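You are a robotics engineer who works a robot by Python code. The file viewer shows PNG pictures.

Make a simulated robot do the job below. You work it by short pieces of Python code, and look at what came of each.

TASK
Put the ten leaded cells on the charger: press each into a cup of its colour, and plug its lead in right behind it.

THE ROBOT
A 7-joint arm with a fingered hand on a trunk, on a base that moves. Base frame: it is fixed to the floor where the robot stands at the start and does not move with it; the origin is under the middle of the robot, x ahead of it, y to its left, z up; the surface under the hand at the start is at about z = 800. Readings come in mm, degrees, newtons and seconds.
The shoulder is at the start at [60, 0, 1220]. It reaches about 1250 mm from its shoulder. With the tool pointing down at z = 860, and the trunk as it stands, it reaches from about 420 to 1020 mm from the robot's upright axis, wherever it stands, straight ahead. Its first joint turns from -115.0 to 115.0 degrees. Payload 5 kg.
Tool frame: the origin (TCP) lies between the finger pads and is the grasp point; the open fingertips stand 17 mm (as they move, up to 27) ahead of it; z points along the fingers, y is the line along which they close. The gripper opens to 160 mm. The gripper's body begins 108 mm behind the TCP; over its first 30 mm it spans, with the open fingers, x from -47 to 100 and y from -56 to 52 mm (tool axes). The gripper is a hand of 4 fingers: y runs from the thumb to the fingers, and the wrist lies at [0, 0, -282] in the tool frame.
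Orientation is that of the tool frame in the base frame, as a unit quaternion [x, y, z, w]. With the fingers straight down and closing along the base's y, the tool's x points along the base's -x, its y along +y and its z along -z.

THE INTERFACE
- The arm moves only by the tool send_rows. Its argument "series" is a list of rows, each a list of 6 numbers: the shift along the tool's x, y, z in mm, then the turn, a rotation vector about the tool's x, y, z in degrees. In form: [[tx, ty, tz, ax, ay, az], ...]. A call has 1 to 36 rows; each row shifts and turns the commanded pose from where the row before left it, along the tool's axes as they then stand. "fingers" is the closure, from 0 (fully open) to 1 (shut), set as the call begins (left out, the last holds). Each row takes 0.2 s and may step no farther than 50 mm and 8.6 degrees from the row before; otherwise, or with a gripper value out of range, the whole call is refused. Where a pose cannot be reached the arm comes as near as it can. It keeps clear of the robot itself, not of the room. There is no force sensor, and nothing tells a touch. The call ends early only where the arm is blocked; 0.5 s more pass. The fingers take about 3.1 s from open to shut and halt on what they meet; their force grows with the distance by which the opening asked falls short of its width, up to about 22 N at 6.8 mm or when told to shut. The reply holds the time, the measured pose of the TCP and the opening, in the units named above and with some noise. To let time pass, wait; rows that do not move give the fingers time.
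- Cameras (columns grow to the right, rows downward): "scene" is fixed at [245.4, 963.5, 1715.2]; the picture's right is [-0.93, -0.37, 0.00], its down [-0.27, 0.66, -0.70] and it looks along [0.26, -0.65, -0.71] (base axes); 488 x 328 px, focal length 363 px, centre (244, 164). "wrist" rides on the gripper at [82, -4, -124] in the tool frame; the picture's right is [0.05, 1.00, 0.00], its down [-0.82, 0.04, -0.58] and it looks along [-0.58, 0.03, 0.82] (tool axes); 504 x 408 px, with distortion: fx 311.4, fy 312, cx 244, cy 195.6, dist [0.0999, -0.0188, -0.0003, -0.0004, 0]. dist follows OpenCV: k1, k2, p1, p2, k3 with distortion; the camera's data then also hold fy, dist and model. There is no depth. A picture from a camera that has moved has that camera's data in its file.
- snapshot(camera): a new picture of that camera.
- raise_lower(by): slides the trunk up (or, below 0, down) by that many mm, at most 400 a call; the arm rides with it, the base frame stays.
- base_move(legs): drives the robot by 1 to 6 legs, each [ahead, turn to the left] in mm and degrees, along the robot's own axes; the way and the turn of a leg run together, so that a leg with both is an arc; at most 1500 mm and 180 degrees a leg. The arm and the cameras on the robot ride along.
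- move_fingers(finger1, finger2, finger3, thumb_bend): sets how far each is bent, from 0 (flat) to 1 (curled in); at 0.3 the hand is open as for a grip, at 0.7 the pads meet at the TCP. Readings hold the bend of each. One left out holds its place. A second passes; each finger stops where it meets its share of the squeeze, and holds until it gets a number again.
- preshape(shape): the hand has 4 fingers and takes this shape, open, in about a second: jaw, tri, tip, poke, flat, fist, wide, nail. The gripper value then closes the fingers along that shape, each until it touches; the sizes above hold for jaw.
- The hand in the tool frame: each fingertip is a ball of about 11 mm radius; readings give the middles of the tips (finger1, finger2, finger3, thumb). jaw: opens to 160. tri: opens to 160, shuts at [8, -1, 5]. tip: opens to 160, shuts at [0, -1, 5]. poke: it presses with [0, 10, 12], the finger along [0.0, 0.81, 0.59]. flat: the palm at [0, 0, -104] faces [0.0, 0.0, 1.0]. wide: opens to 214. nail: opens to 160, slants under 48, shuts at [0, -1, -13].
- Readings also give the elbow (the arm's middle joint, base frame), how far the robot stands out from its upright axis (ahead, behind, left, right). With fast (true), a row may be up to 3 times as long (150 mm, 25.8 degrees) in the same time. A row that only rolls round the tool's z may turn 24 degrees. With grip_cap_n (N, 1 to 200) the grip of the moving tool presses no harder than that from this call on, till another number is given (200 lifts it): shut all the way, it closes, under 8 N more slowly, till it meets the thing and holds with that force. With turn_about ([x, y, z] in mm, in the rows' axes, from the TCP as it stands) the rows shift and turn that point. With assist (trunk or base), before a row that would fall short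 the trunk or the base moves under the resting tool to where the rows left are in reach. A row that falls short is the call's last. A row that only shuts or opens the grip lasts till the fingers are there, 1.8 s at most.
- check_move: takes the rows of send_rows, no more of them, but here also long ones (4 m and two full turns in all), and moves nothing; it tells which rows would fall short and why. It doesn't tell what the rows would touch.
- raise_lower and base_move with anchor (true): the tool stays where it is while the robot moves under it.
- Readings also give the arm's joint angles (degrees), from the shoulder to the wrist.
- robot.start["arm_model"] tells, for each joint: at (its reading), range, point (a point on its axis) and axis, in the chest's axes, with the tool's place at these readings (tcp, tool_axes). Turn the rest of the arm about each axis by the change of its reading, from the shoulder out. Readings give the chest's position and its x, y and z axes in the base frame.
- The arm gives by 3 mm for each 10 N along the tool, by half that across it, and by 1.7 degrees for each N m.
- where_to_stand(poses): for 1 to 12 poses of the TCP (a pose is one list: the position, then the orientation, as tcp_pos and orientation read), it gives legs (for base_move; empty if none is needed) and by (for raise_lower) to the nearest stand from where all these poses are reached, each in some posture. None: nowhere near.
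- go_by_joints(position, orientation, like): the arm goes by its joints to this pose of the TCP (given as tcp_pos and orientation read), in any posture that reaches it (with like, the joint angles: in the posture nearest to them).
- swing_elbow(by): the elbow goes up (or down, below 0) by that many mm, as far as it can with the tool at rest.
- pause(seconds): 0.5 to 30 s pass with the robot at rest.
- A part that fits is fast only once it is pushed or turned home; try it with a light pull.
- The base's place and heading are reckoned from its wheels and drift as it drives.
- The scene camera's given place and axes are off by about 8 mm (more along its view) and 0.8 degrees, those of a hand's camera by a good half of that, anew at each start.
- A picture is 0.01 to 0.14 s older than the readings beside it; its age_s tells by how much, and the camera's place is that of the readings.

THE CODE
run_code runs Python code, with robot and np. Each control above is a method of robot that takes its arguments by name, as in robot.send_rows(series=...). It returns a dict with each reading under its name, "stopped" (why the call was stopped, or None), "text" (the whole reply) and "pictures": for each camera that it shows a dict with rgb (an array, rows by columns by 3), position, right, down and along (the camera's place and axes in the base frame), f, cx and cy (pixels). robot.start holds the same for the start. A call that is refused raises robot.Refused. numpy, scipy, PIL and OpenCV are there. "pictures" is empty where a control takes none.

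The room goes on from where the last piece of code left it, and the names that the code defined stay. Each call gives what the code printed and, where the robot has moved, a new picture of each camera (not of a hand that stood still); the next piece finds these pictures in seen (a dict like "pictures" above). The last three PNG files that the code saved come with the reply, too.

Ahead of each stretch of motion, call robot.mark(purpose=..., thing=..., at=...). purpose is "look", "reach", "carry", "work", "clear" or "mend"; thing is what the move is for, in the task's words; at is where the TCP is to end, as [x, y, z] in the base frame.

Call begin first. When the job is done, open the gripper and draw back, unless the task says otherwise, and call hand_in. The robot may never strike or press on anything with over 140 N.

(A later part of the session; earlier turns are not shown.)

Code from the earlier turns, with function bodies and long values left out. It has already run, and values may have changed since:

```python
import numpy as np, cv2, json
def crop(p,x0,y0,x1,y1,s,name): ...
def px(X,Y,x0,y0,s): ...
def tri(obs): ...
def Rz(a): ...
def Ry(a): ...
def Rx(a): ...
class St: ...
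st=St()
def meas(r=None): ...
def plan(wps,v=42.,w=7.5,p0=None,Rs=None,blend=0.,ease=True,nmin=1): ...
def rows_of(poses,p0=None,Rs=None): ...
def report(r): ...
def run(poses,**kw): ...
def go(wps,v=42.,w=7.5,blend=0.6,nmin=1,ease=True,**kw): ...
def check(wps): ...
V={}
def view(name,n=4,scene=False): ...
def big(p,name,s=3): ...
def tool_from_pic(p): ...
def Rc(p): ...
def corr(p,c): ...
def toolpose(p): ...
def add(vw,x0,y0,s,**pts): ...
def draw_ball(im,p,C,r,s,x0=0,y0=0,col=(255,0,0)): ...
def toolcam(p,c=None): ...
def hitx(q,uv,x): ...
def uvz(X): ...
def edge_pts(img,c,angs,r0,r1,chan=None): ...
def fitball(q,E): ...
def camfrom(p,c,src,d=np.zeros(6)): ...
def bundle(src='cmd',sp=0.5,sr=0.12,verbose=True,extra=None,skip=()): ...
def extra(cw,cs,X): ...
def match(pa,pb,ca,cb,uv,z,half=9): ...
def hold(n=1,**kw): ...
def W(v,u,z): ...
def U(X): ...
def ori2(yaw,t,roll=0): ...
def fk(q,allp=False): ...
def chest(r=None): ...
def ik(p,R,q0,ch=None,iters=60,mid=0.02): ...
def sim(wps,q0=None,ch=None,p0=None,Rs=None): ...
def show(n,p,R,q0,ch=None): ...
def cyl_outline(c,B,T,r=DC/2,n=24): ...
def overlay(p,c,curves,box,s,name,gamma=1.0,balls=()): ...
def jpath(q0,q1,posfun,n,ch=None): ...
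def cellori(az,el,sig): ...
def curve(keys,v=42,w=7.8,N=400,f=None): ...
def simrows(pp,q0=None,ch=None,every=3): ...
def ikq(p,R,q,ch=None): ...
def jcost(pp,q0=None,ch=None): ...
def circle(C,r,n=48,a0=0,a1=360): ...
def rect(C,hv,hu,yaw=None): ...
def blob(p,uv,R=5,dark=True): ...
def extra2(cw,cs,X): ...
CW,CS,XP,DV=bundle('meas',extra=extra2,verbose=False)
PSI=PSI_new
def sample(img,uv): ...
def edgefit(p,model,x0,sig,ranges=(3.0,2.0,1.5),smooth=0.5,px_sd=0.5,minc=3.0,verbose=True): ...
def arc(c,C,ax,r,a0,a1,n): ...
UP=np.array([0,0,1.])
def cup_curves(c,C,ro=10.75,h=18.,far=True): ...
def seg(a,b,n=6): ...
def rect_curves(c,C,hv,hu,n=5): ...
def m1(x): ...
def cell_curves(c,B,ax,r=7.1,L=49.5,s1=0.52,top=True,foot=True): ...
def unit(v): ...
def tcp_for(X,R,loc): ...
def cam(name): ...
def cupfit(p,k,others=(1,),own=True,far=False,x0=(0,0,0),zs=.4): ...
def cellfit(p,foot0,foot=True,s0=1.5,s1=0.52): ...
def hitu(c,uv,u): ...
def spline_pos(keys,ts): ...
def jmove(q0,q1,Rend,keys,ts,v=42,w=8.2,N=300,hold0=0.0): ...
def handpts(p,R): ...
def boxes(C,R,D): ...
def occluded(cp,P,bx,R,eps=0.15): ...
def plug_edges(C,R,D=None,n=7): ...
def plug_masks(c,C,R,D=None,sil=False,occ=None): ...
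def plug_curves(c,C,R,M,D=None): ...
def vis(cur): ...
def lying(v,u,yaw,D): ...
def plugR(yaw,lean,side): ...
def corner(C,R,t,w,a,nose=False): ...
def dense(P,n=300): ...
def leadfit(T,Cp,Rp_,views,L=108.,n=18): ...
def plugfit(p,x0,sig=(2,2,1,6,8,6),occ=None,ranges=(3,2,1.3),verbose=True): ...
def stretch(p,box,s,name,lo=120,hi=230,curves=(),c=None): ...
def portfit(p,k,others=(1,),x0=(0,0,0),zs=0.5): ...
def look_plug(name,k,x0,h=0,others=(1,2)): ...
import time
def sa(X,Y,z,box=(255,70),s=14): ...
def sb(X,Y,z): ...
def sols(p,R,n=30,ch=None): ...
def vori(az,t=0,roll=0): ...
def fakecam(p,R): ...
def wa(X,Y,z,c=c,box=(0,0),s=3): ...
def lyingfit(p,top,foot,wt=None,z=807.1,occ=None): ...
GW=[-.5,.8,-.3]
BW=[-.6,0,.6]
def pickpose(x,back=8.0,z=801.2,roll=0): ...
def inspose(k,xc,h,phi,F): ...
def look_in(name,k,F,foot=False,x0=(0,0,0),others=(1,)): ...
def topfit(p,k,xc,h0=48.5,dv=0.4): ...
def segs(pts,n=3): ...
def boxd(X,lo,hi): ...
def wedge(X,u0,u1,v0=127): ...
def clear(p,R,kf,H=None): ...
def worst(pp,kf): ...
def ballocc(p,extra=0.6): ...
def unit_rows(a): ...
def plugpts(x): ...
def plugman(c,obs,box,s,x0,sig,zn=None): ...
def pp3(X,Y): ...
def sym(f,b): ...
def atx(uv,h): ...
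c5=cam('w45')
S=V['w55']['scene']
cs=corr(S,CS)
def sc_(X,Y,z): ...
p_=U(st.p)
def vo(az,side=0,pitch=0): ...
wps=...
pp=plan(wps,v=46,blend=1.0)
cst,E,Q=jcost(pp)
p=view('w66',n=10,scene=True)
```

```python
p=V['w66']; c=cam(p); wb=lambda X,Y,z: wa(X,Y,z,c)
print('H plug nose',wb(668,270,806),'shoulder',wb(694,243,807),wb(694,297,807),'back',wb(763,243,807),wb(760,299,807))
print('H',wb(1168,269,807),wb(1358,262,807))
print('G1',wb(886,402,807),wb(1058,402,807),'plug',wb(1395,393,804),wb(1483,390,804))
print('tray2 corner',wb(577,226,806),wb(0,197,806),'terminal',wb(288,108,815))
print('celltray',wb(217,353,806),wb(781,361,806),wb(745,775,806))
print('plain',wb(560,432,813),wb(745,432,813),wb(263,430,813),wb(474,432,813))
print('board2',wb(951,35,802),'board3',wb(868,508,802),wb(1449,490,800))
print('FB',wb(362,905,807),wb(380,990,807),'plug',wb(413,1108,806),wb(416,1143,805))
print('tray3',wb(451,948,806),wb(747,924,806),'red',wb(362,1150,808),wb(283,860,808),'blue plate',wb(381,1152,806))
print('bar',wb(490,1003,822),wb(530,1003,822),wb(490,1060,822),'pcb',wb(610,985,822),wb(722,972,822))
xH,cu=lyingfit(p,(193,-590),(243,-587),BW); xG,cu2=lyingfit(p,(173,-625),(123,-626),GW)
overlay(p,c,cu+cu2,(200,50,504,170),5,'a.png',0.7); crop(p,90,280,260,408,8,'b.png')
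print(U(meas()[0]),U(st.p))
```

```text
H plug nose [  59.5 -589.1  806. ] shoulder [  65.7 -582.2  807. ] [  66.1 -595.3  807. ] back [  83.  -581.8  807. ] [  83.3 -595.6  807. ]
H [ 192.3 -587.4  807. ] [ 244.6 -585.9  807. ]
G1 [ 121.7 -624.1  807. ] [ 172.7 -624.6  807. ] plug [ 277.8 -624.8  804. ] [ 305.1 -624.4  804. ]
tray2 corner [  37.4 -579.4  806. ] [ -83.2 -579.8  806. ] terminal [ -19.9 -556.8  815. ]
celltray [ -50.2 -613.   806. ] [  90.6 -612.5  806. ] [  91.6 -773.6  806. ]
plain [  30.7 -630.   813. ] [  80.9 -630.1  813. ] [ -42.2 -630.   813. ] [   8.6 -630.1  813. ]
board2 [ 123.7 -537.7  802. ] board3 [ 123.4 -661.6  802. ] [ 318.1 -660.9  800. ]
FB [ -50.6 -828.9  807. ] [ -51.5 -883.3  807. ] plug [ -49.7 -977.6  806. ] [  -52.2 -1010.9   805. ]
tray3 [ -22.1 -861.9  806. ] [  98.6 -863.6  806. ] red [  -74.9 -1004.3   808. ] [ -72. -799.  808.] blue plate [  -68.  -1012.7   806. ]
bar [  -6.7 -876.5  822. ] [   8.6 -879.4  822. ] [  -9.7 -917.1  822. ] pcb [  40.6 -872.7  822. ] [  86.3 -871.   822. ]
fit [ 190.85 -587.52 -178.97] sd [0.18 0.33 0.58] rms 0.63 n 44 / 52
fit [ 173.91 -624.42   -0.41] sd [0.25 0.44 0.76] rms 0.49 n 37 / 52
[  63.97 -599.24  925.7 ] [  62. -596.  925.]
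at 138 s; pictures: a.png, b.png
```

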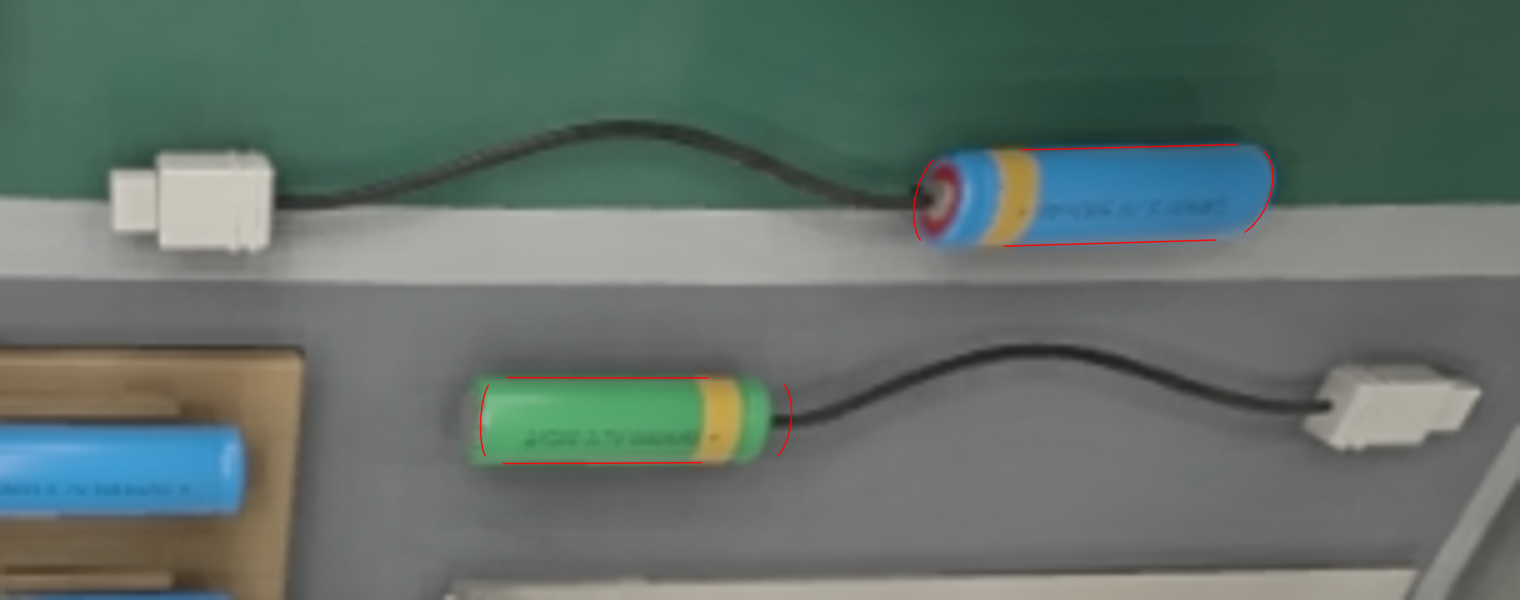

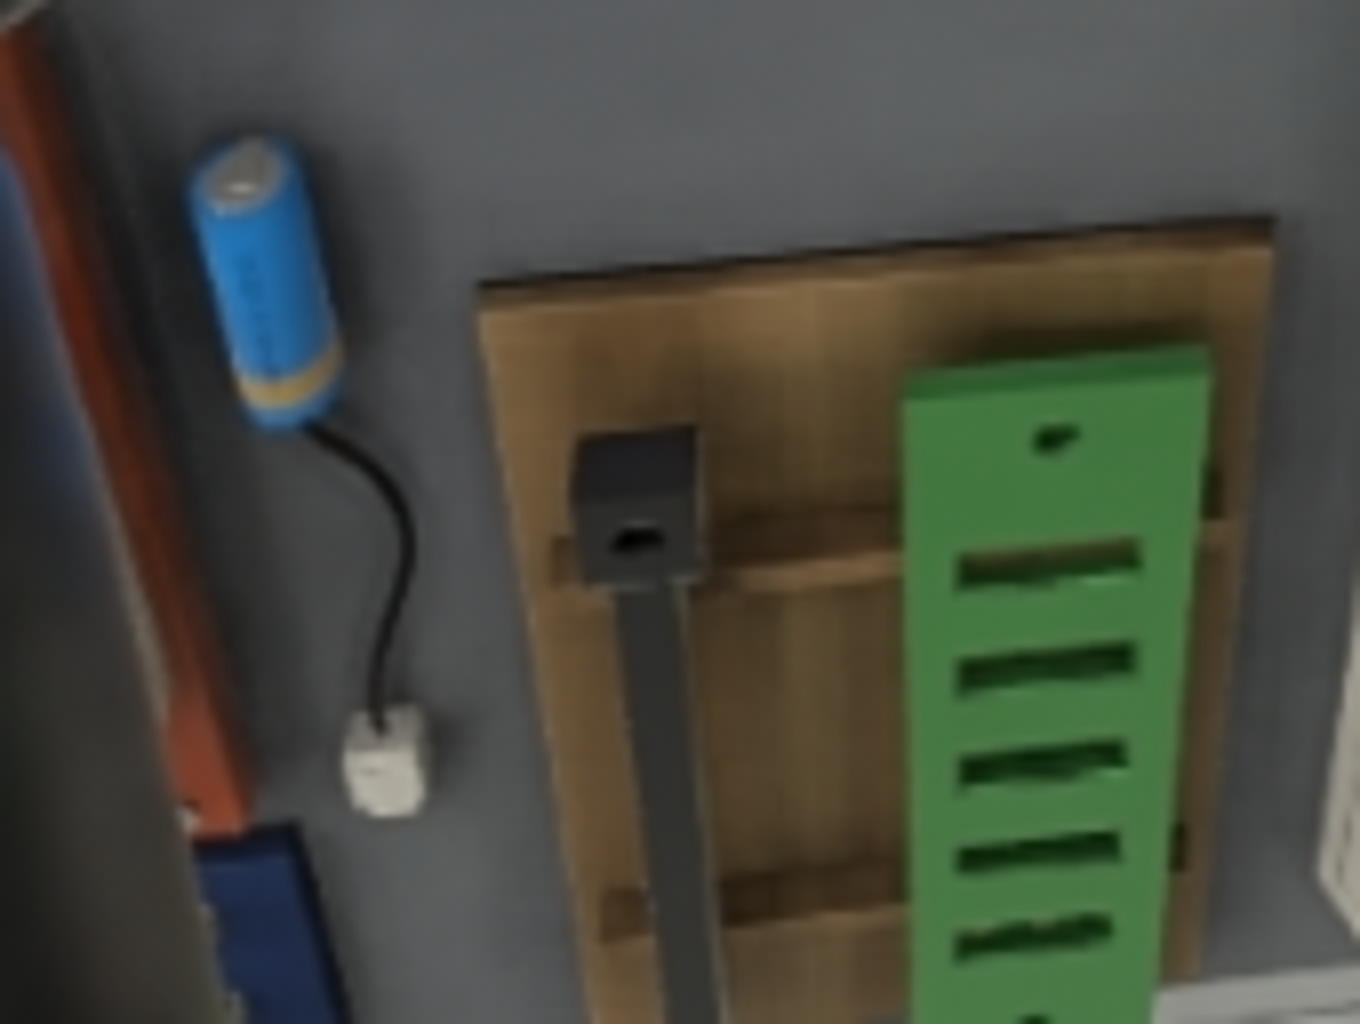

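```python
RH=vo(90,5)
def lenpose(cv,cu,z,R): 
    X=W(cv,cu,0)+1.4*unit([R[0,1],R[1,1],0]); X[2]=z; return X
PH=lenpose(71.3,-588.8,801.0,RH)
pp=plan([(PH+UP*45,RH,30),(PH+UP*14,RH,18)],blend=0.6); print(worst(pp,1))
run(pp); time.sleep(0.5)
p=view('w67',n=8); c=cam(p); crop(p,150,100,350,240,7,'a.png')
```

```text
{'sign': (437, 5), 'b2': (9, 5), 'b3': (26, 1), 'leads': (477, 5), 'cups': (485, 5), 'deck': (467, 5), 'table': (16, 5), 'posts': (187, 4)}
t 139.4 stop None tcp [ 515.6 -317.4  815.2] err [ 0.66 -3.11  0.2 ] rot err [ 0.07 -0.04  0.07] w 23.3 J [40.0, 46.0, 5.2, 121.6, -15.5, 8.1, -3.1]
at 139 s; pictures: scene, wrist, a.png
```

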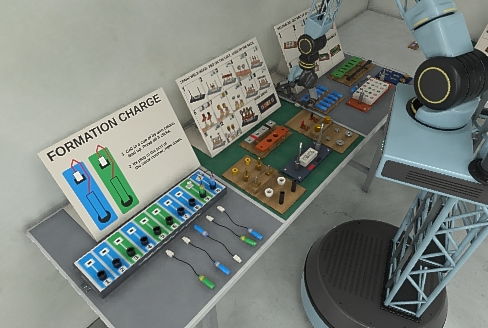

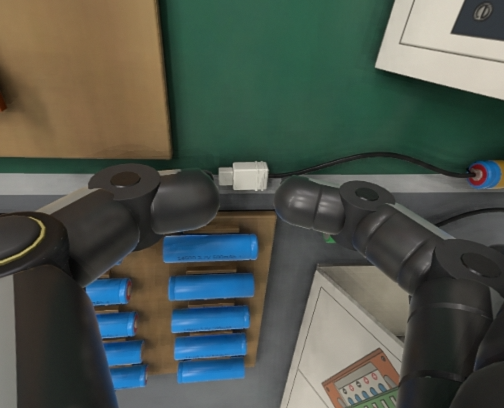

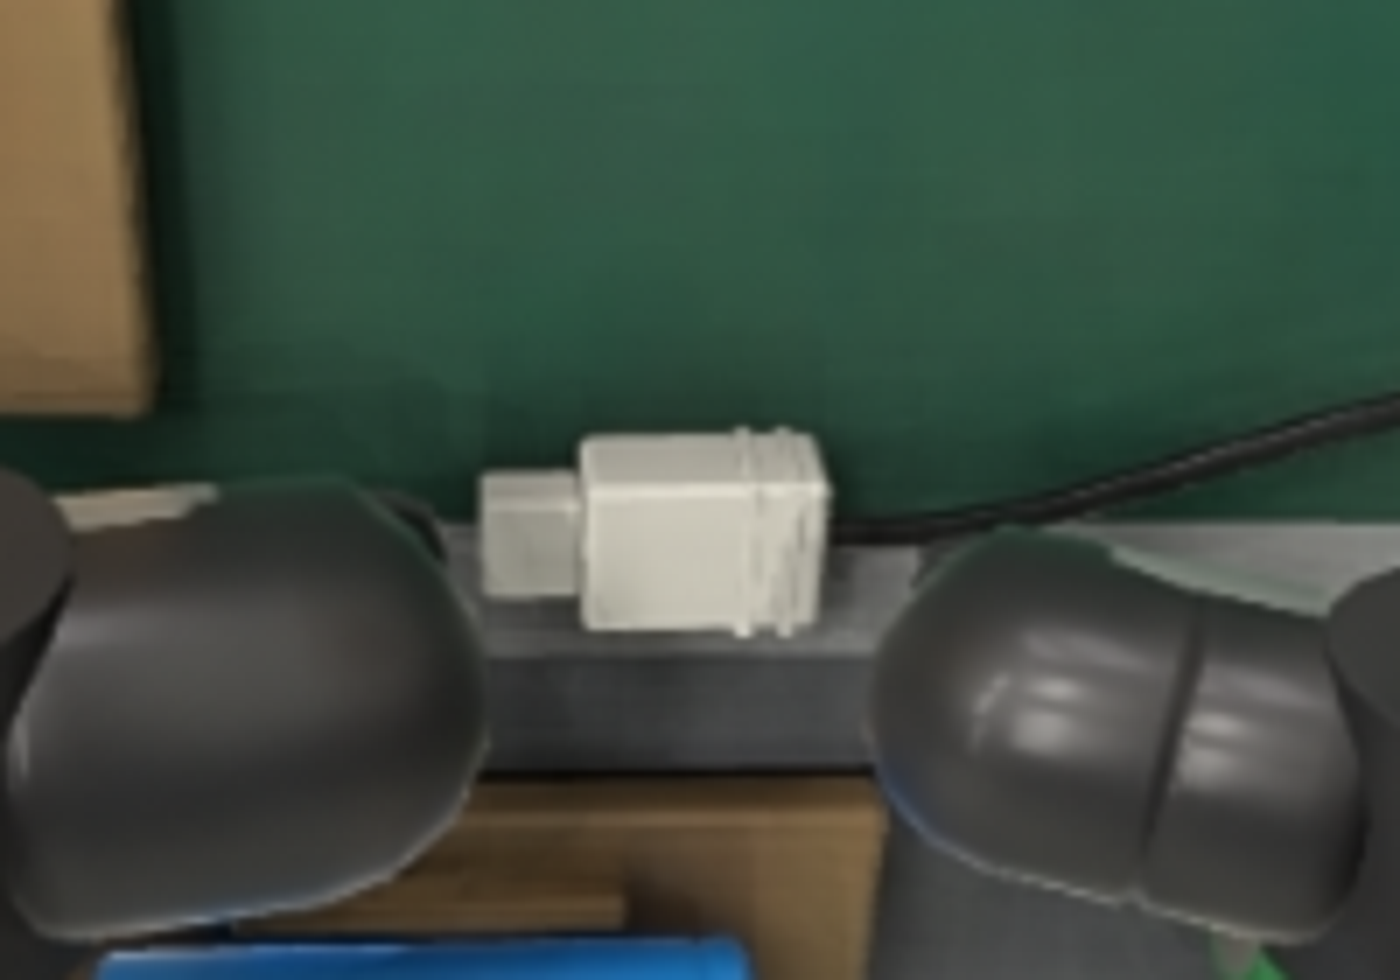

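```python
for n in ('w66','w67'):
    y,pc=plugfit(V[n],[83.1,-588.8,803.6,0,90,0],sig=(2,2,.05,3,.2,3),ranges=(4,2,1.3))
c66=cam('w66')
for a_,b_ in (((694,297),(583,628)),((760,299),(817,632)),((668,289),(482,597))):
    X,e=tri([(c66,px(*a_,0,0,3)),(c,px(*b_,150,100,7))]); print(U(X),e)
X,e=tri([(c66,px(577,226,0,0,3)),(c,px(152,413,150,100,7))]); print('tray2',U(X),e)
stretch(V['w67'],(200,150,290,205),14,'a.png',20,230,curves=pc,c=c)
print('in tool',st.R.T@(W(*y[:3])-(st.p-UP*14)),st.R.T@(W(*y[:3])+plugR(*y[3:])[:,2]*23.7-(st.p-UP*14)))
```

```text
fit [  83.36 -589.53  803.59    0.53   89.93    0.54] sd [0.1  0.15 0.05 2.15 0.2  2.15] rms 0.38 n 59 / 63
fit [  83.66 -590.74  803.6     0.55   89.97    0.57] sd [0.06 0.14 0.05 2.15 0.2  2.15] rms 0.37 n 58 / 62
[  66.09 -593.85  811.61] [array([0.6, 0.1]), array([-1. , -0.1])]
[  82.58 -593.68  812.6 ] [array([ 0.4, -0. ]), array([-0.6,  0. ])]
[  59.43 -592.71  809.43] [array([0.2, 0. ]), array([-0.4, -0.1])]
tray2 [  37.8  -579.    808.25] [array([0.6, 0.3]), array([-0.9, -0.4])]
in tool [-1.94 11.15 -1.64] [ -2.41 -12.46  -3.69]
at 139 s; pictures: a.png
```

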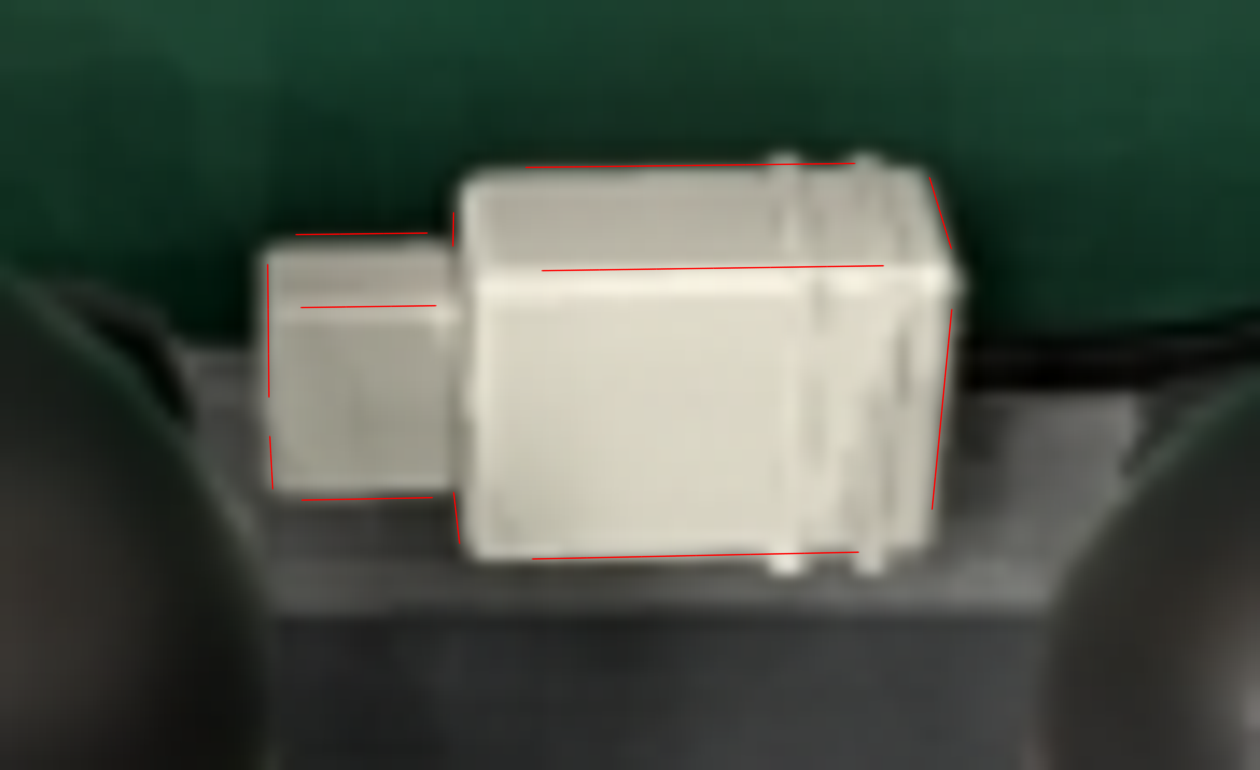

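```python
PH=lenpose(71.7,-590.6,804.8,RH)
go([(PH+UP*4,RH,6),(PH,RH,4)],ease=False,blend=0)
run([(PH,RH)]*4,fingers=1.0,grip_cap_n=6)
robot.mark(purpose='work',thing='draw the blue cell out of the gap by its plug',at=[float(x) for x in W(-15,-596,815)])
go([(PH+Rz(PSI)@np.array([-6,0,20.]),RH)],v=8,ease=False); time.sleep(0.4)
p=view('w68',n=6); crop(p,150,100,350,240,7,'a.png'); print(st.last['fingertips'])
```

```text
t 140.3 stop None tcp [ 515.4 -318.8  805.8] err [ 0.64 -2.68  1.  ] rot err [ 0.07 -0.04  0.07] w 23.3 J [39.9, 47.1, 4.8, 121.1, -15.6, 7.4, -3.2]
t 142.2 stop None tcp [ 515.3 -318.6  806. ] err [ 0.54 -2.48  1.2 ] rot err [ 0.07 -0.04  0.07] w 0.1 J [39.9, 47.1, 4.8, 121.1, -15.6, 7.4, -3.2]
t 143.3 stop None tcp [ 509.9 -316.4  825.5] err [ 0.84 -2.14  0.7 ] rot err [0.   0.05 0.08] w 0.1 J [40.5, 44.6, 5.4, 122.6, -15.5, 8.5, -3.5]
[[29.9, 95.2, 4.3], [-0.7, 7.0, -12.1], [-28.9, 95.3, 4.3], [0.1, -12.0, -14.2]]
at 143 s; pictures: scene, wrist, a.png
```

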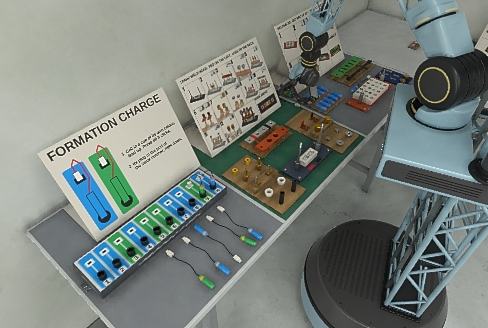

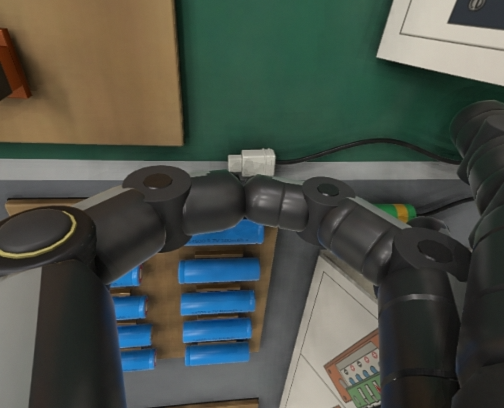

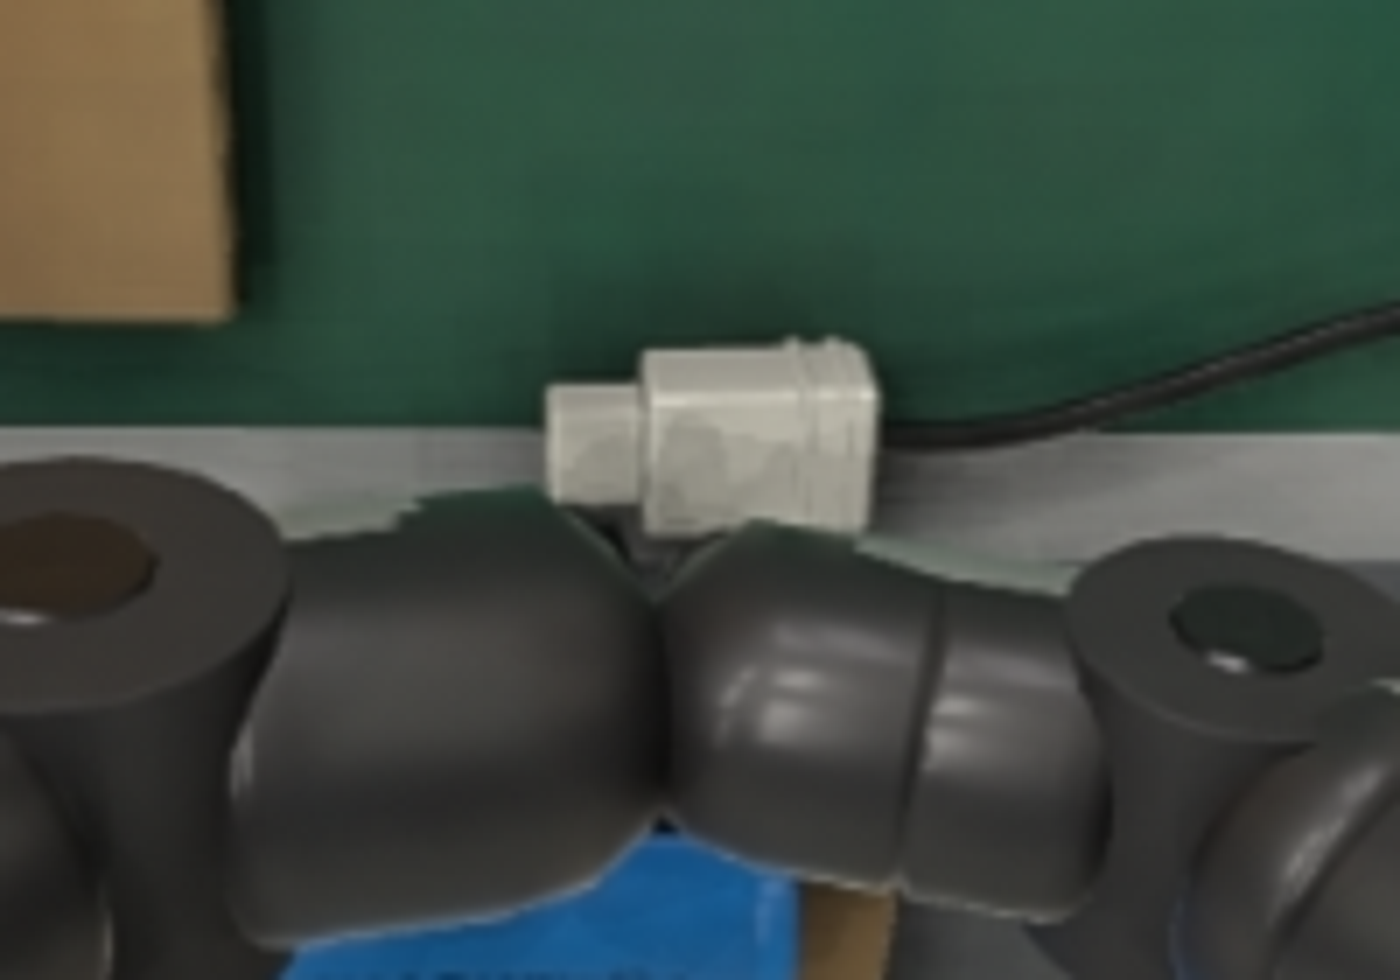

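```python
y,pc=plugfit(V['w68'],[83.1,-590.3,803.6,0,90,0],sig=(2,2,.05,3,.2,3),ranges=(4,2,1.3))
RH=vo(90,4); PH=lenpose(y[0]-12.0,y[1]+0.3,800.2,RH)
robot.mark(purpose='mend',thing='plug of the blue cell in the gap',at=[float(x) for x in PH])
run([(st.p+(PH+UP*12-st.p)*t,RH) for t in (.15,.35,.55,.75,.9,1.)],fingers=0.86); print(st.last['fingertips'])
assert st.last['width']>20
go([(PH+UP*4,RH,6),(PH,RH,4)],ease=False,blend=0); time.sleep(0.3)
p=view('w69',n=6); crop(p,150,120,350,240,7,'a.png')
```

```text
fit [  83.19 -590.25  803.59    1.35   89.97    1.36] sd [0.07 0.15 0.05 2.15 0.2  2.15] rms 0.49 n 60 / 61
t 145.0 stop None tcp [ 515.3 -316.5  812.5] err [ 0.82 -1.15  0.3 ] rot err [-0.27  0.02  0.08] w 21.3 J [40.0, 46.3, 5.2, 121.1, -15.4, 9.0, -3.3]
[[30.6, 124.9, -14.9], [-0.6, 22.0, -10.6], [-30.0, 124.5, -14.0], [-0.4, -24.0, -13.7]]
t 145.9 stop None tcp [ 513.7 -316.9  800.9] err [-0.78 -1.55  0.7 ] rot err [-0.26  0.02  0.14] w 21.2 J [39.6, 47.7, 4.7, 120.7, -15.4, 8.0, -3.2]
at 146 s; pictures: scene, wrist, a.png
```

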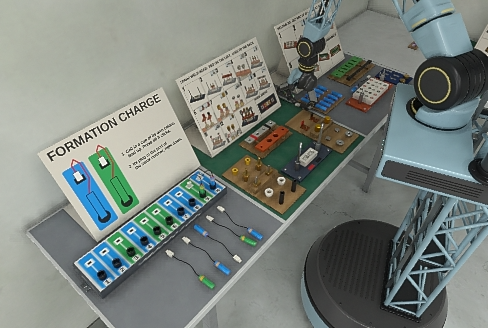

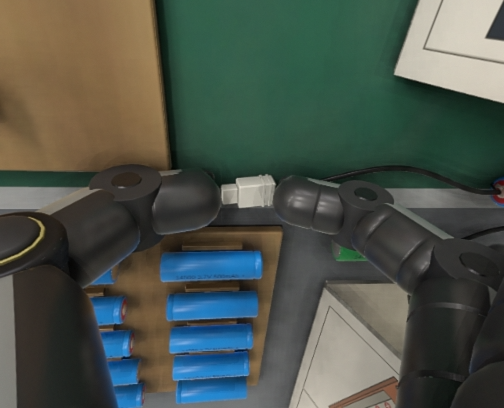

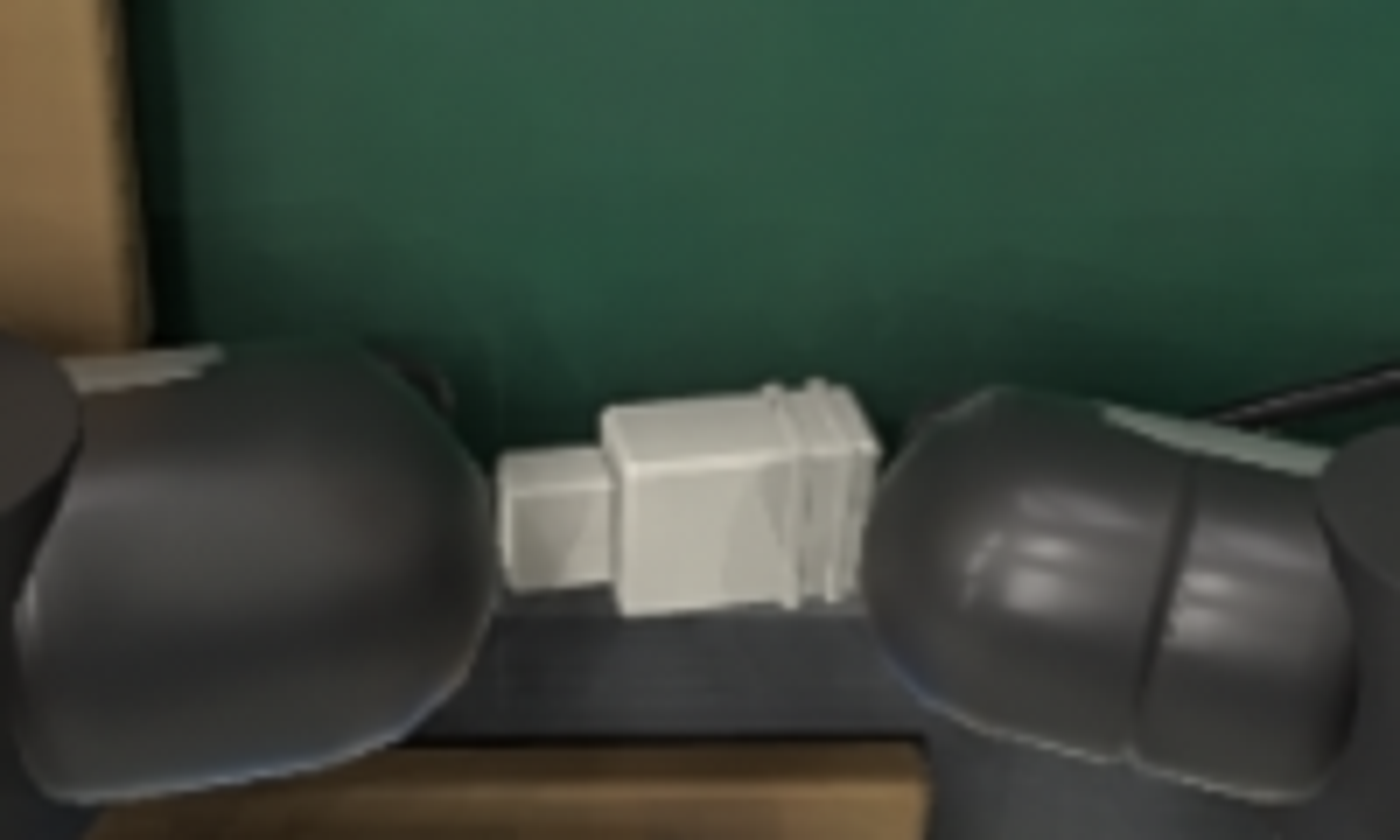

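```python
r=hold(1,fingers=1.0,grip_cap_n=5); print(r['fingertips'])
if r['width']>8:
    robot.mark(purpose='work',thing='draw the blue cell out of the gap by its plug',at=[float(x) for x in W(-15,-596,815)])
    go([(PH+Rz(PSI)@np.array([-6,0,21.]),RH)],v=8,ease=False); time.sleep(0.4)
p=view('w70',n=6); crop(p,150,120,350,240,7,'a.png'); print(st.last['fingertips'])
```

```text
t 147.2 stop None tcp [ 513.9 -316.9  800.8] err [-0.58 -1.55  0.6 ] rot err [-0.27  0.02  0.08] w 18.0 J [39.6, 47.7, 4.7, 120.7, -15.4, 7.9, -3.2]
[[30.2, 114.5, -5.9], [0.8, 17.8, -12.1], [-30.2, 114.0, -6.5], [0.4, -22.2, -14.2]]
t 148.3 stop None tcp [ 509.3 -314.6  822.3] err [ 0.52 -1.11  1.1 ] rot err [-0.27  0.02  0.08] w 16.8 J [40.3, 45.1, 5.3, 122.2, -15.3, 9.2, -3.5]
[[29.6, 108.4, -2.9], [0.8, 19.0, -12.3], [-29.3, 108.4, -3.0], [-0.1, -20.9, -14.3]]
at 148 s; pictures: scene, wrist, a.png
```

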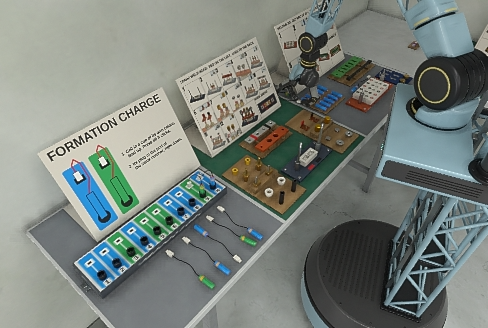

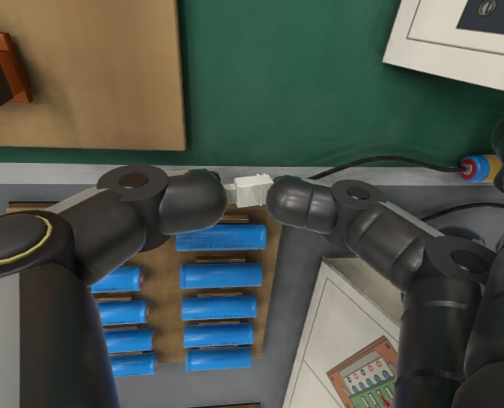

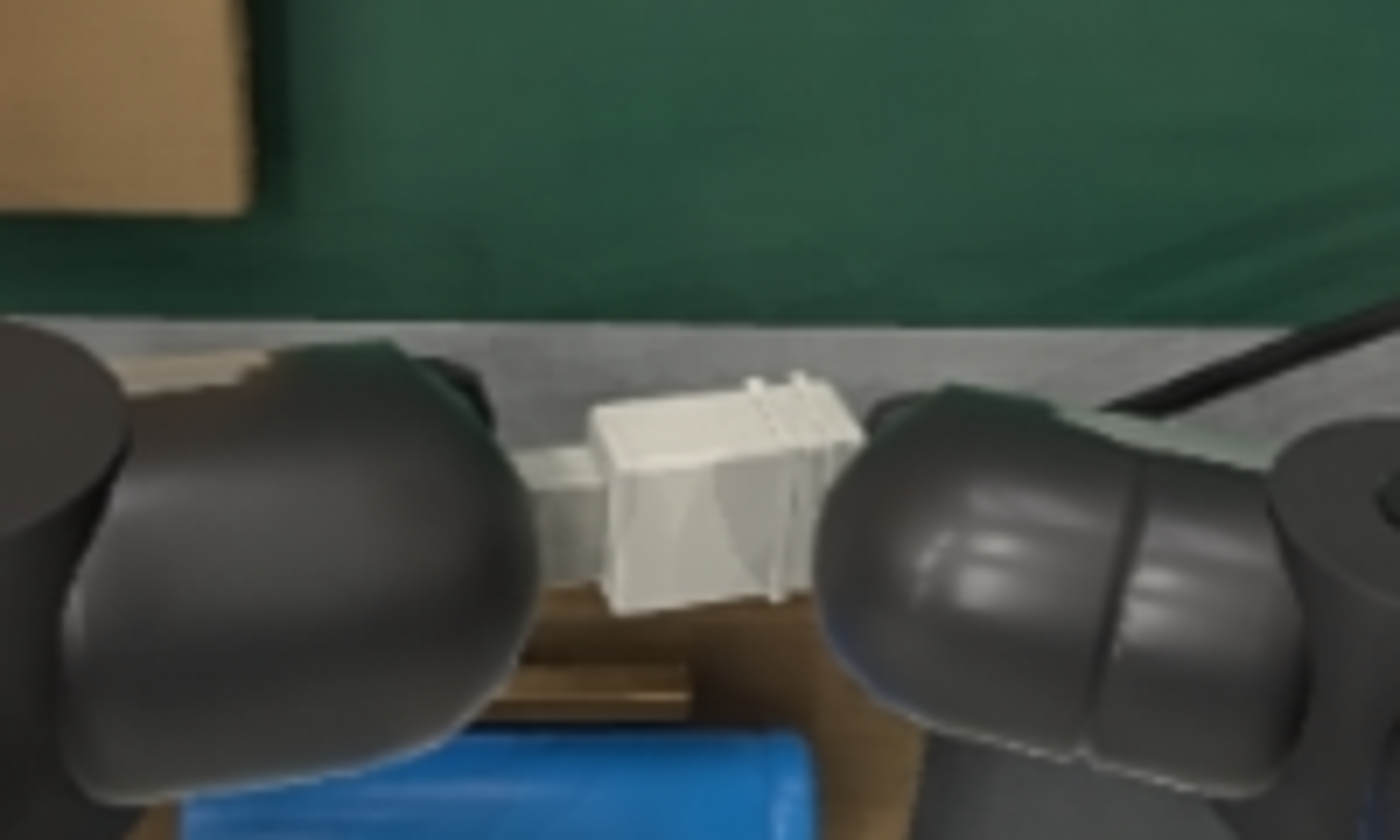

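```python
R2=vo(90,15)
go([(W(35,-595,828),vo(90,9),20),(W(-10,-597,823),R2,18),(W(-26,-597,814),R2,10)],w=4,blend=0.8); time.sleep(0.4)
p=view('w71',n=6,scene=True); big(p,'a.png',2); crop(p['scene'],260,70,330,130,14,'b.png'); print(st.last['fingertips'])
```

```text
t 150.2 stop None tcp [ 416.8 -294.1  812.9] err [-1.77 -2.66 -1.1 ] rot err [0.19 0.03 0.14] w 16.8 J [43.5, 43.9, 0.3, 139.0, -21.0, -17.5, -4.4]
[[30.4, 110.9, -4.2], [0.8, 19.0, -12.3], [-30.6, 110.3, -3.4], [-0.1, -20.9, -14.3]]
at 150 s; pictures: scene, wrist, a.png, b.png
```

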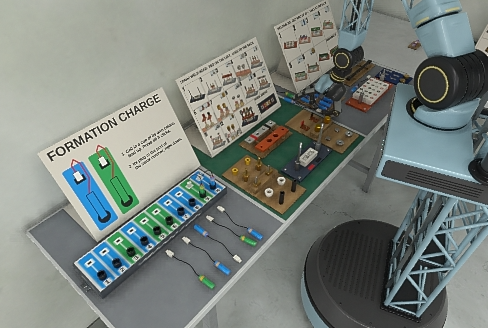

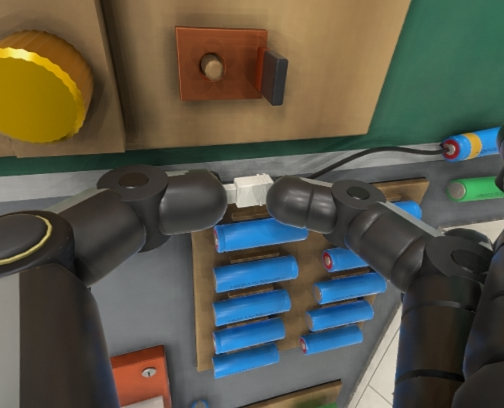

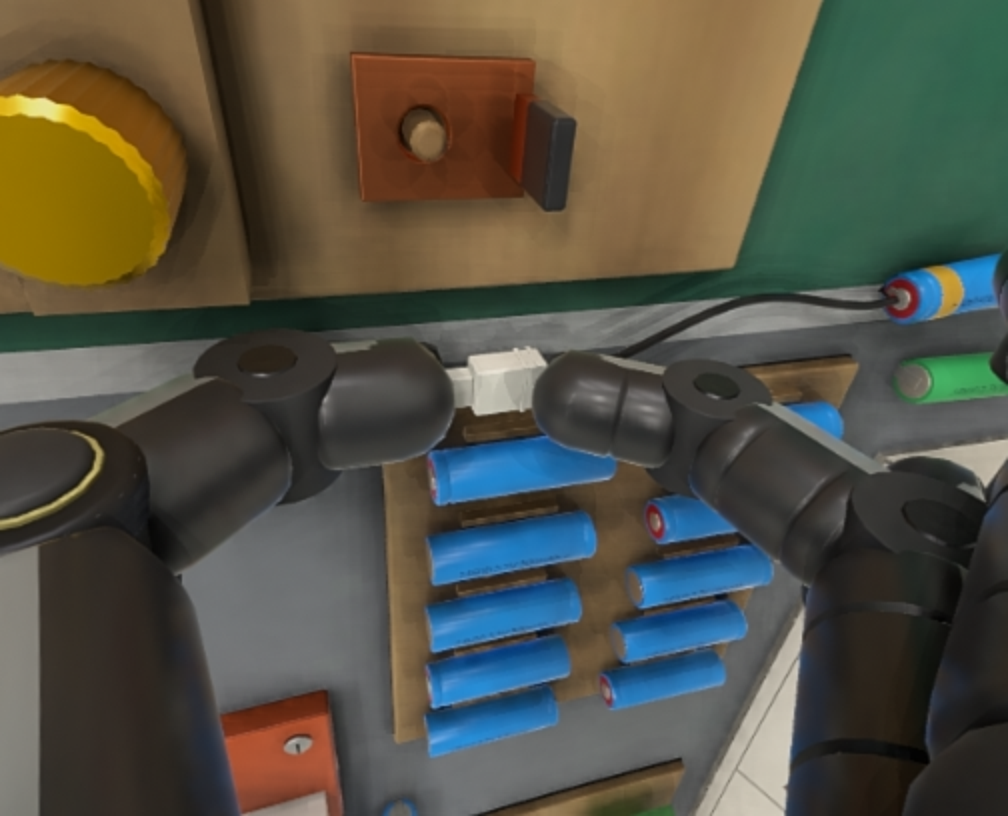

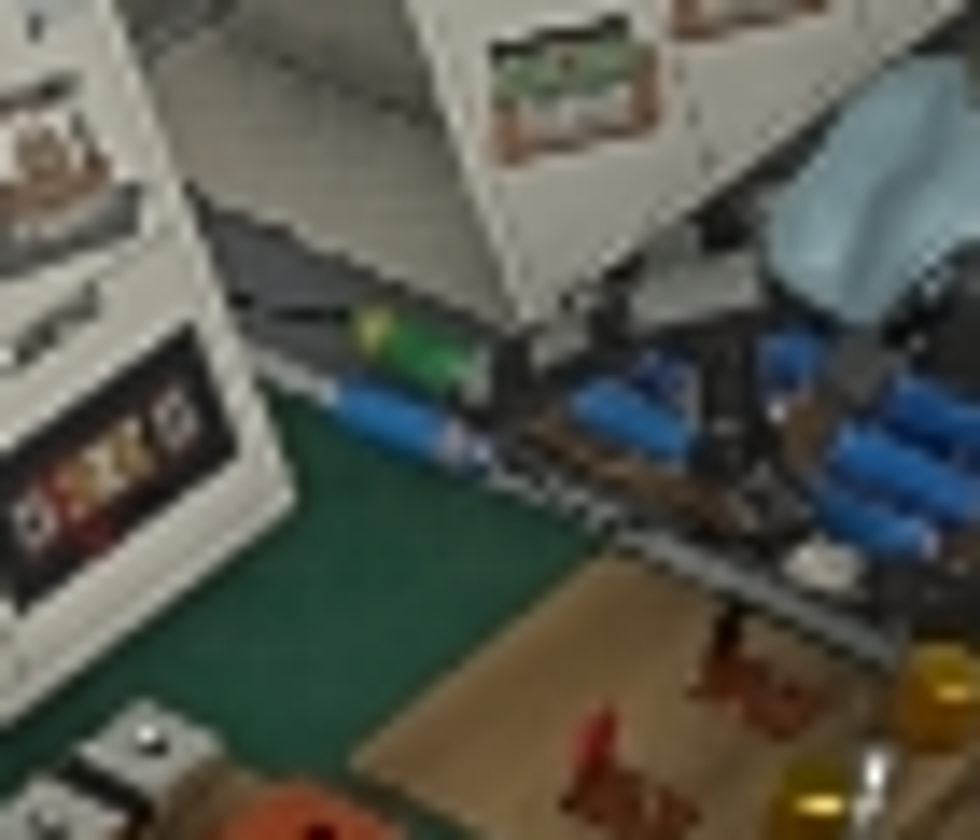

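```python
c=cam('w71'); wb=lambda X,Y,z: wa(X,Y,z,c,(0,0),2)
print('H top',wb(899,298,807.1),'further',wb(995,281,807.1),'G1 foot',wb(913,382,807.1),'tray corner',wb(858,357,806),'tray2',wb(735,267,806))
crop(V['w71'],400,110,504,220,9,'a.png')
```

```text
H top [  92.4 -592.3  807.1] further [ 122.6 -589.8  807.1] G1 foot [ 114.2 -623.2  807.1] tray corner [  89.8 -611.8  806. ] tray2 [  37.9 -579.3  806. ]
at 150 s; pictures: a.png
```

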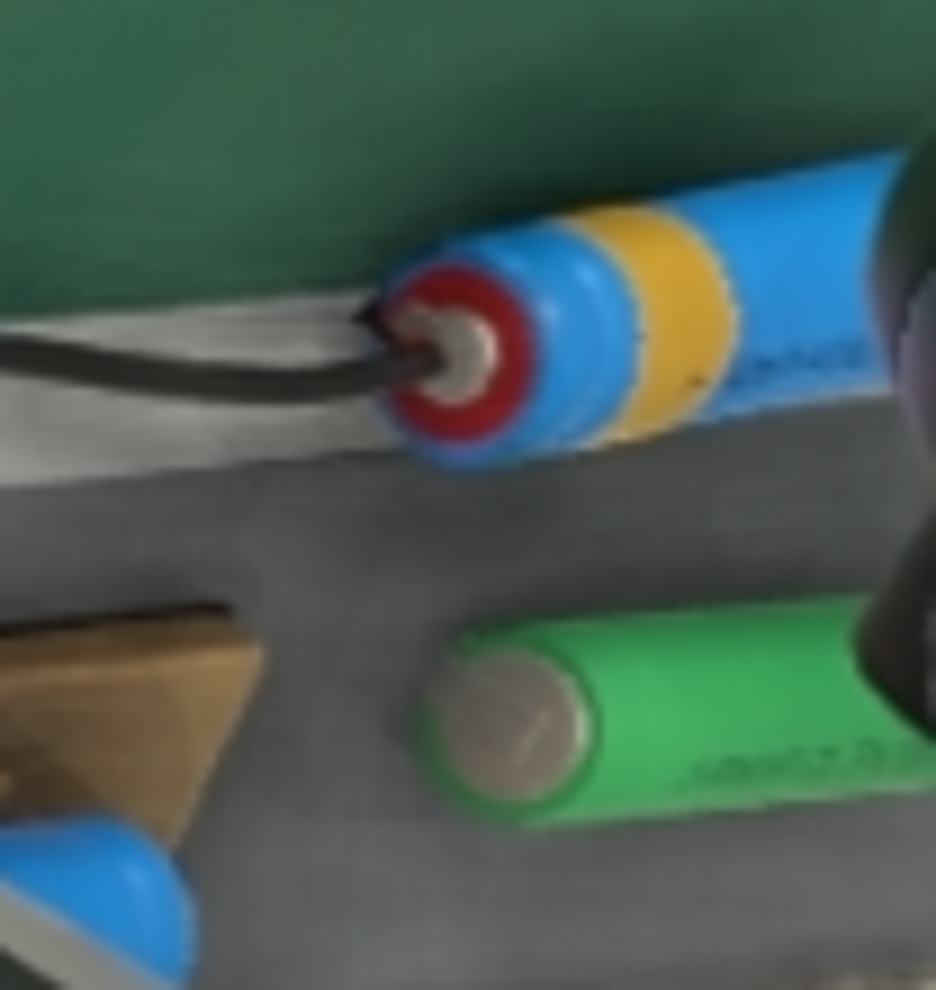

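```python
go([(W(-30.5,-597,812.5),R2)])
robot.mark(purpose='clear',thing='plug of the blue cell',at=[float(x) for x in W(-25,-597,850)])
run([(st.p.copy(),st.R)]*3,fingers=0.865)
print(st.last['width'])
Pg,Rg=pickpose([88.2,-592.8,184.5],back=6.2)
wps=[(W(-26,-597,850),vo(92,12),20),(W(20,-595,885),vo(135,5)),(W(*(U(Pg)+[-6,0,50])),Rg),(Pg+UP*30,Rg,15)]
pp=plan(wps,w=8,blend=0.9); cst,E,Q=jcost(pp); print(len(pp),E); print(np.round(Q[::3])); print(worst(pp,1))
```

```text
t 150.9 stop None tcp [ 413.8 -292.7  813.5] err [-0.5  -2.66  1.  ] rot err [0.19 0.03 0.14] w 16.8 J [43.6, 44.1, 0.0, 139.4, -21.0, -18.1, -4.7]
t 152.1 stop None tcp [ 413.7 -292.9  813.5] err [-0.6  -2.86  1.  ] rot err [0.19 0.03 0.14] w 20.8 J [43.6, 44.1, 0.0, 139.4, -21.0, -18.0, -4.7]
20.8
17 0.0004889544957579009
[[ 44.  44.   0. 139. -21. -18.  -5.]
 [ 46.  38.   4. 138. -25.  -7.  -5.]
 [ 55.  38.  16. 133. -37.   6. -15.]
 [ 63.  40.  27. 127. -44.  19. -31.]
 [ 63.  45.  31. 122. -51.  25. -47.]
 [ 62.  50.  34. 117. -56.  30. -61.]]
{'sign': (387, 16), 'b2': (23, 16), 'b3': (44, 16), 'leads': (443, 12), 'cups': (445, 12), 'deck': (421, 15), 'table': (17, 0), 'posts': (95, 0)}
at 152 s; pictures: scene, wrist
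```

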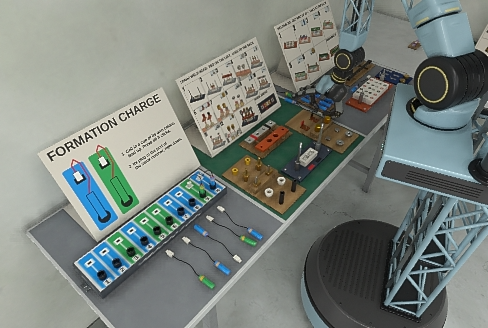

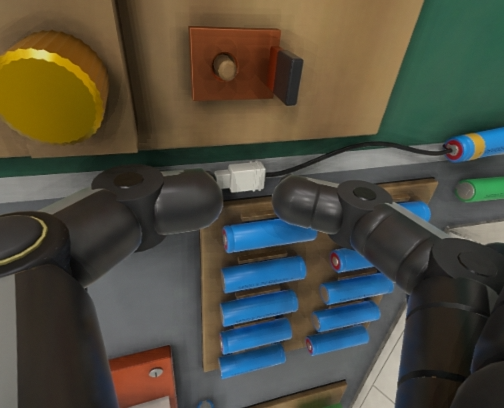

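```python
robot.mark(purpose='reach',thing='blue cell drawn out of the gap',at=[float(x) for x in Pg])
wps[-1]=(Pg+UP*24,Rg,15); pp=plan(wps,w=8,blend=0.9)
run(pp); time.sleep(0.5)
p=view('w72',n=8); c=cam(p)
xH,cu=lyingfit(p,(88,-592.8),(137,-589),BW)
overlay(p,c,cu,(100,80,400,300),5,'a.png',0.7)
```

```text
t 155.9 stop None tcp [ 534.7 -324.4  825.4] err [-0.3  -2.27  0.2 ] rot err [ 0.11 -0.01  0.08] w 21.0 J [60.1, 52.1, 31.6, 115.6, -57.5, 29.4, -62.0]
fit [  87.65 -593.39 -173.25] sd [0.28 0.21 0.38] rms 0.76 n 45 / 52
at 156 s; pictures: scene, wrist, a.png
```

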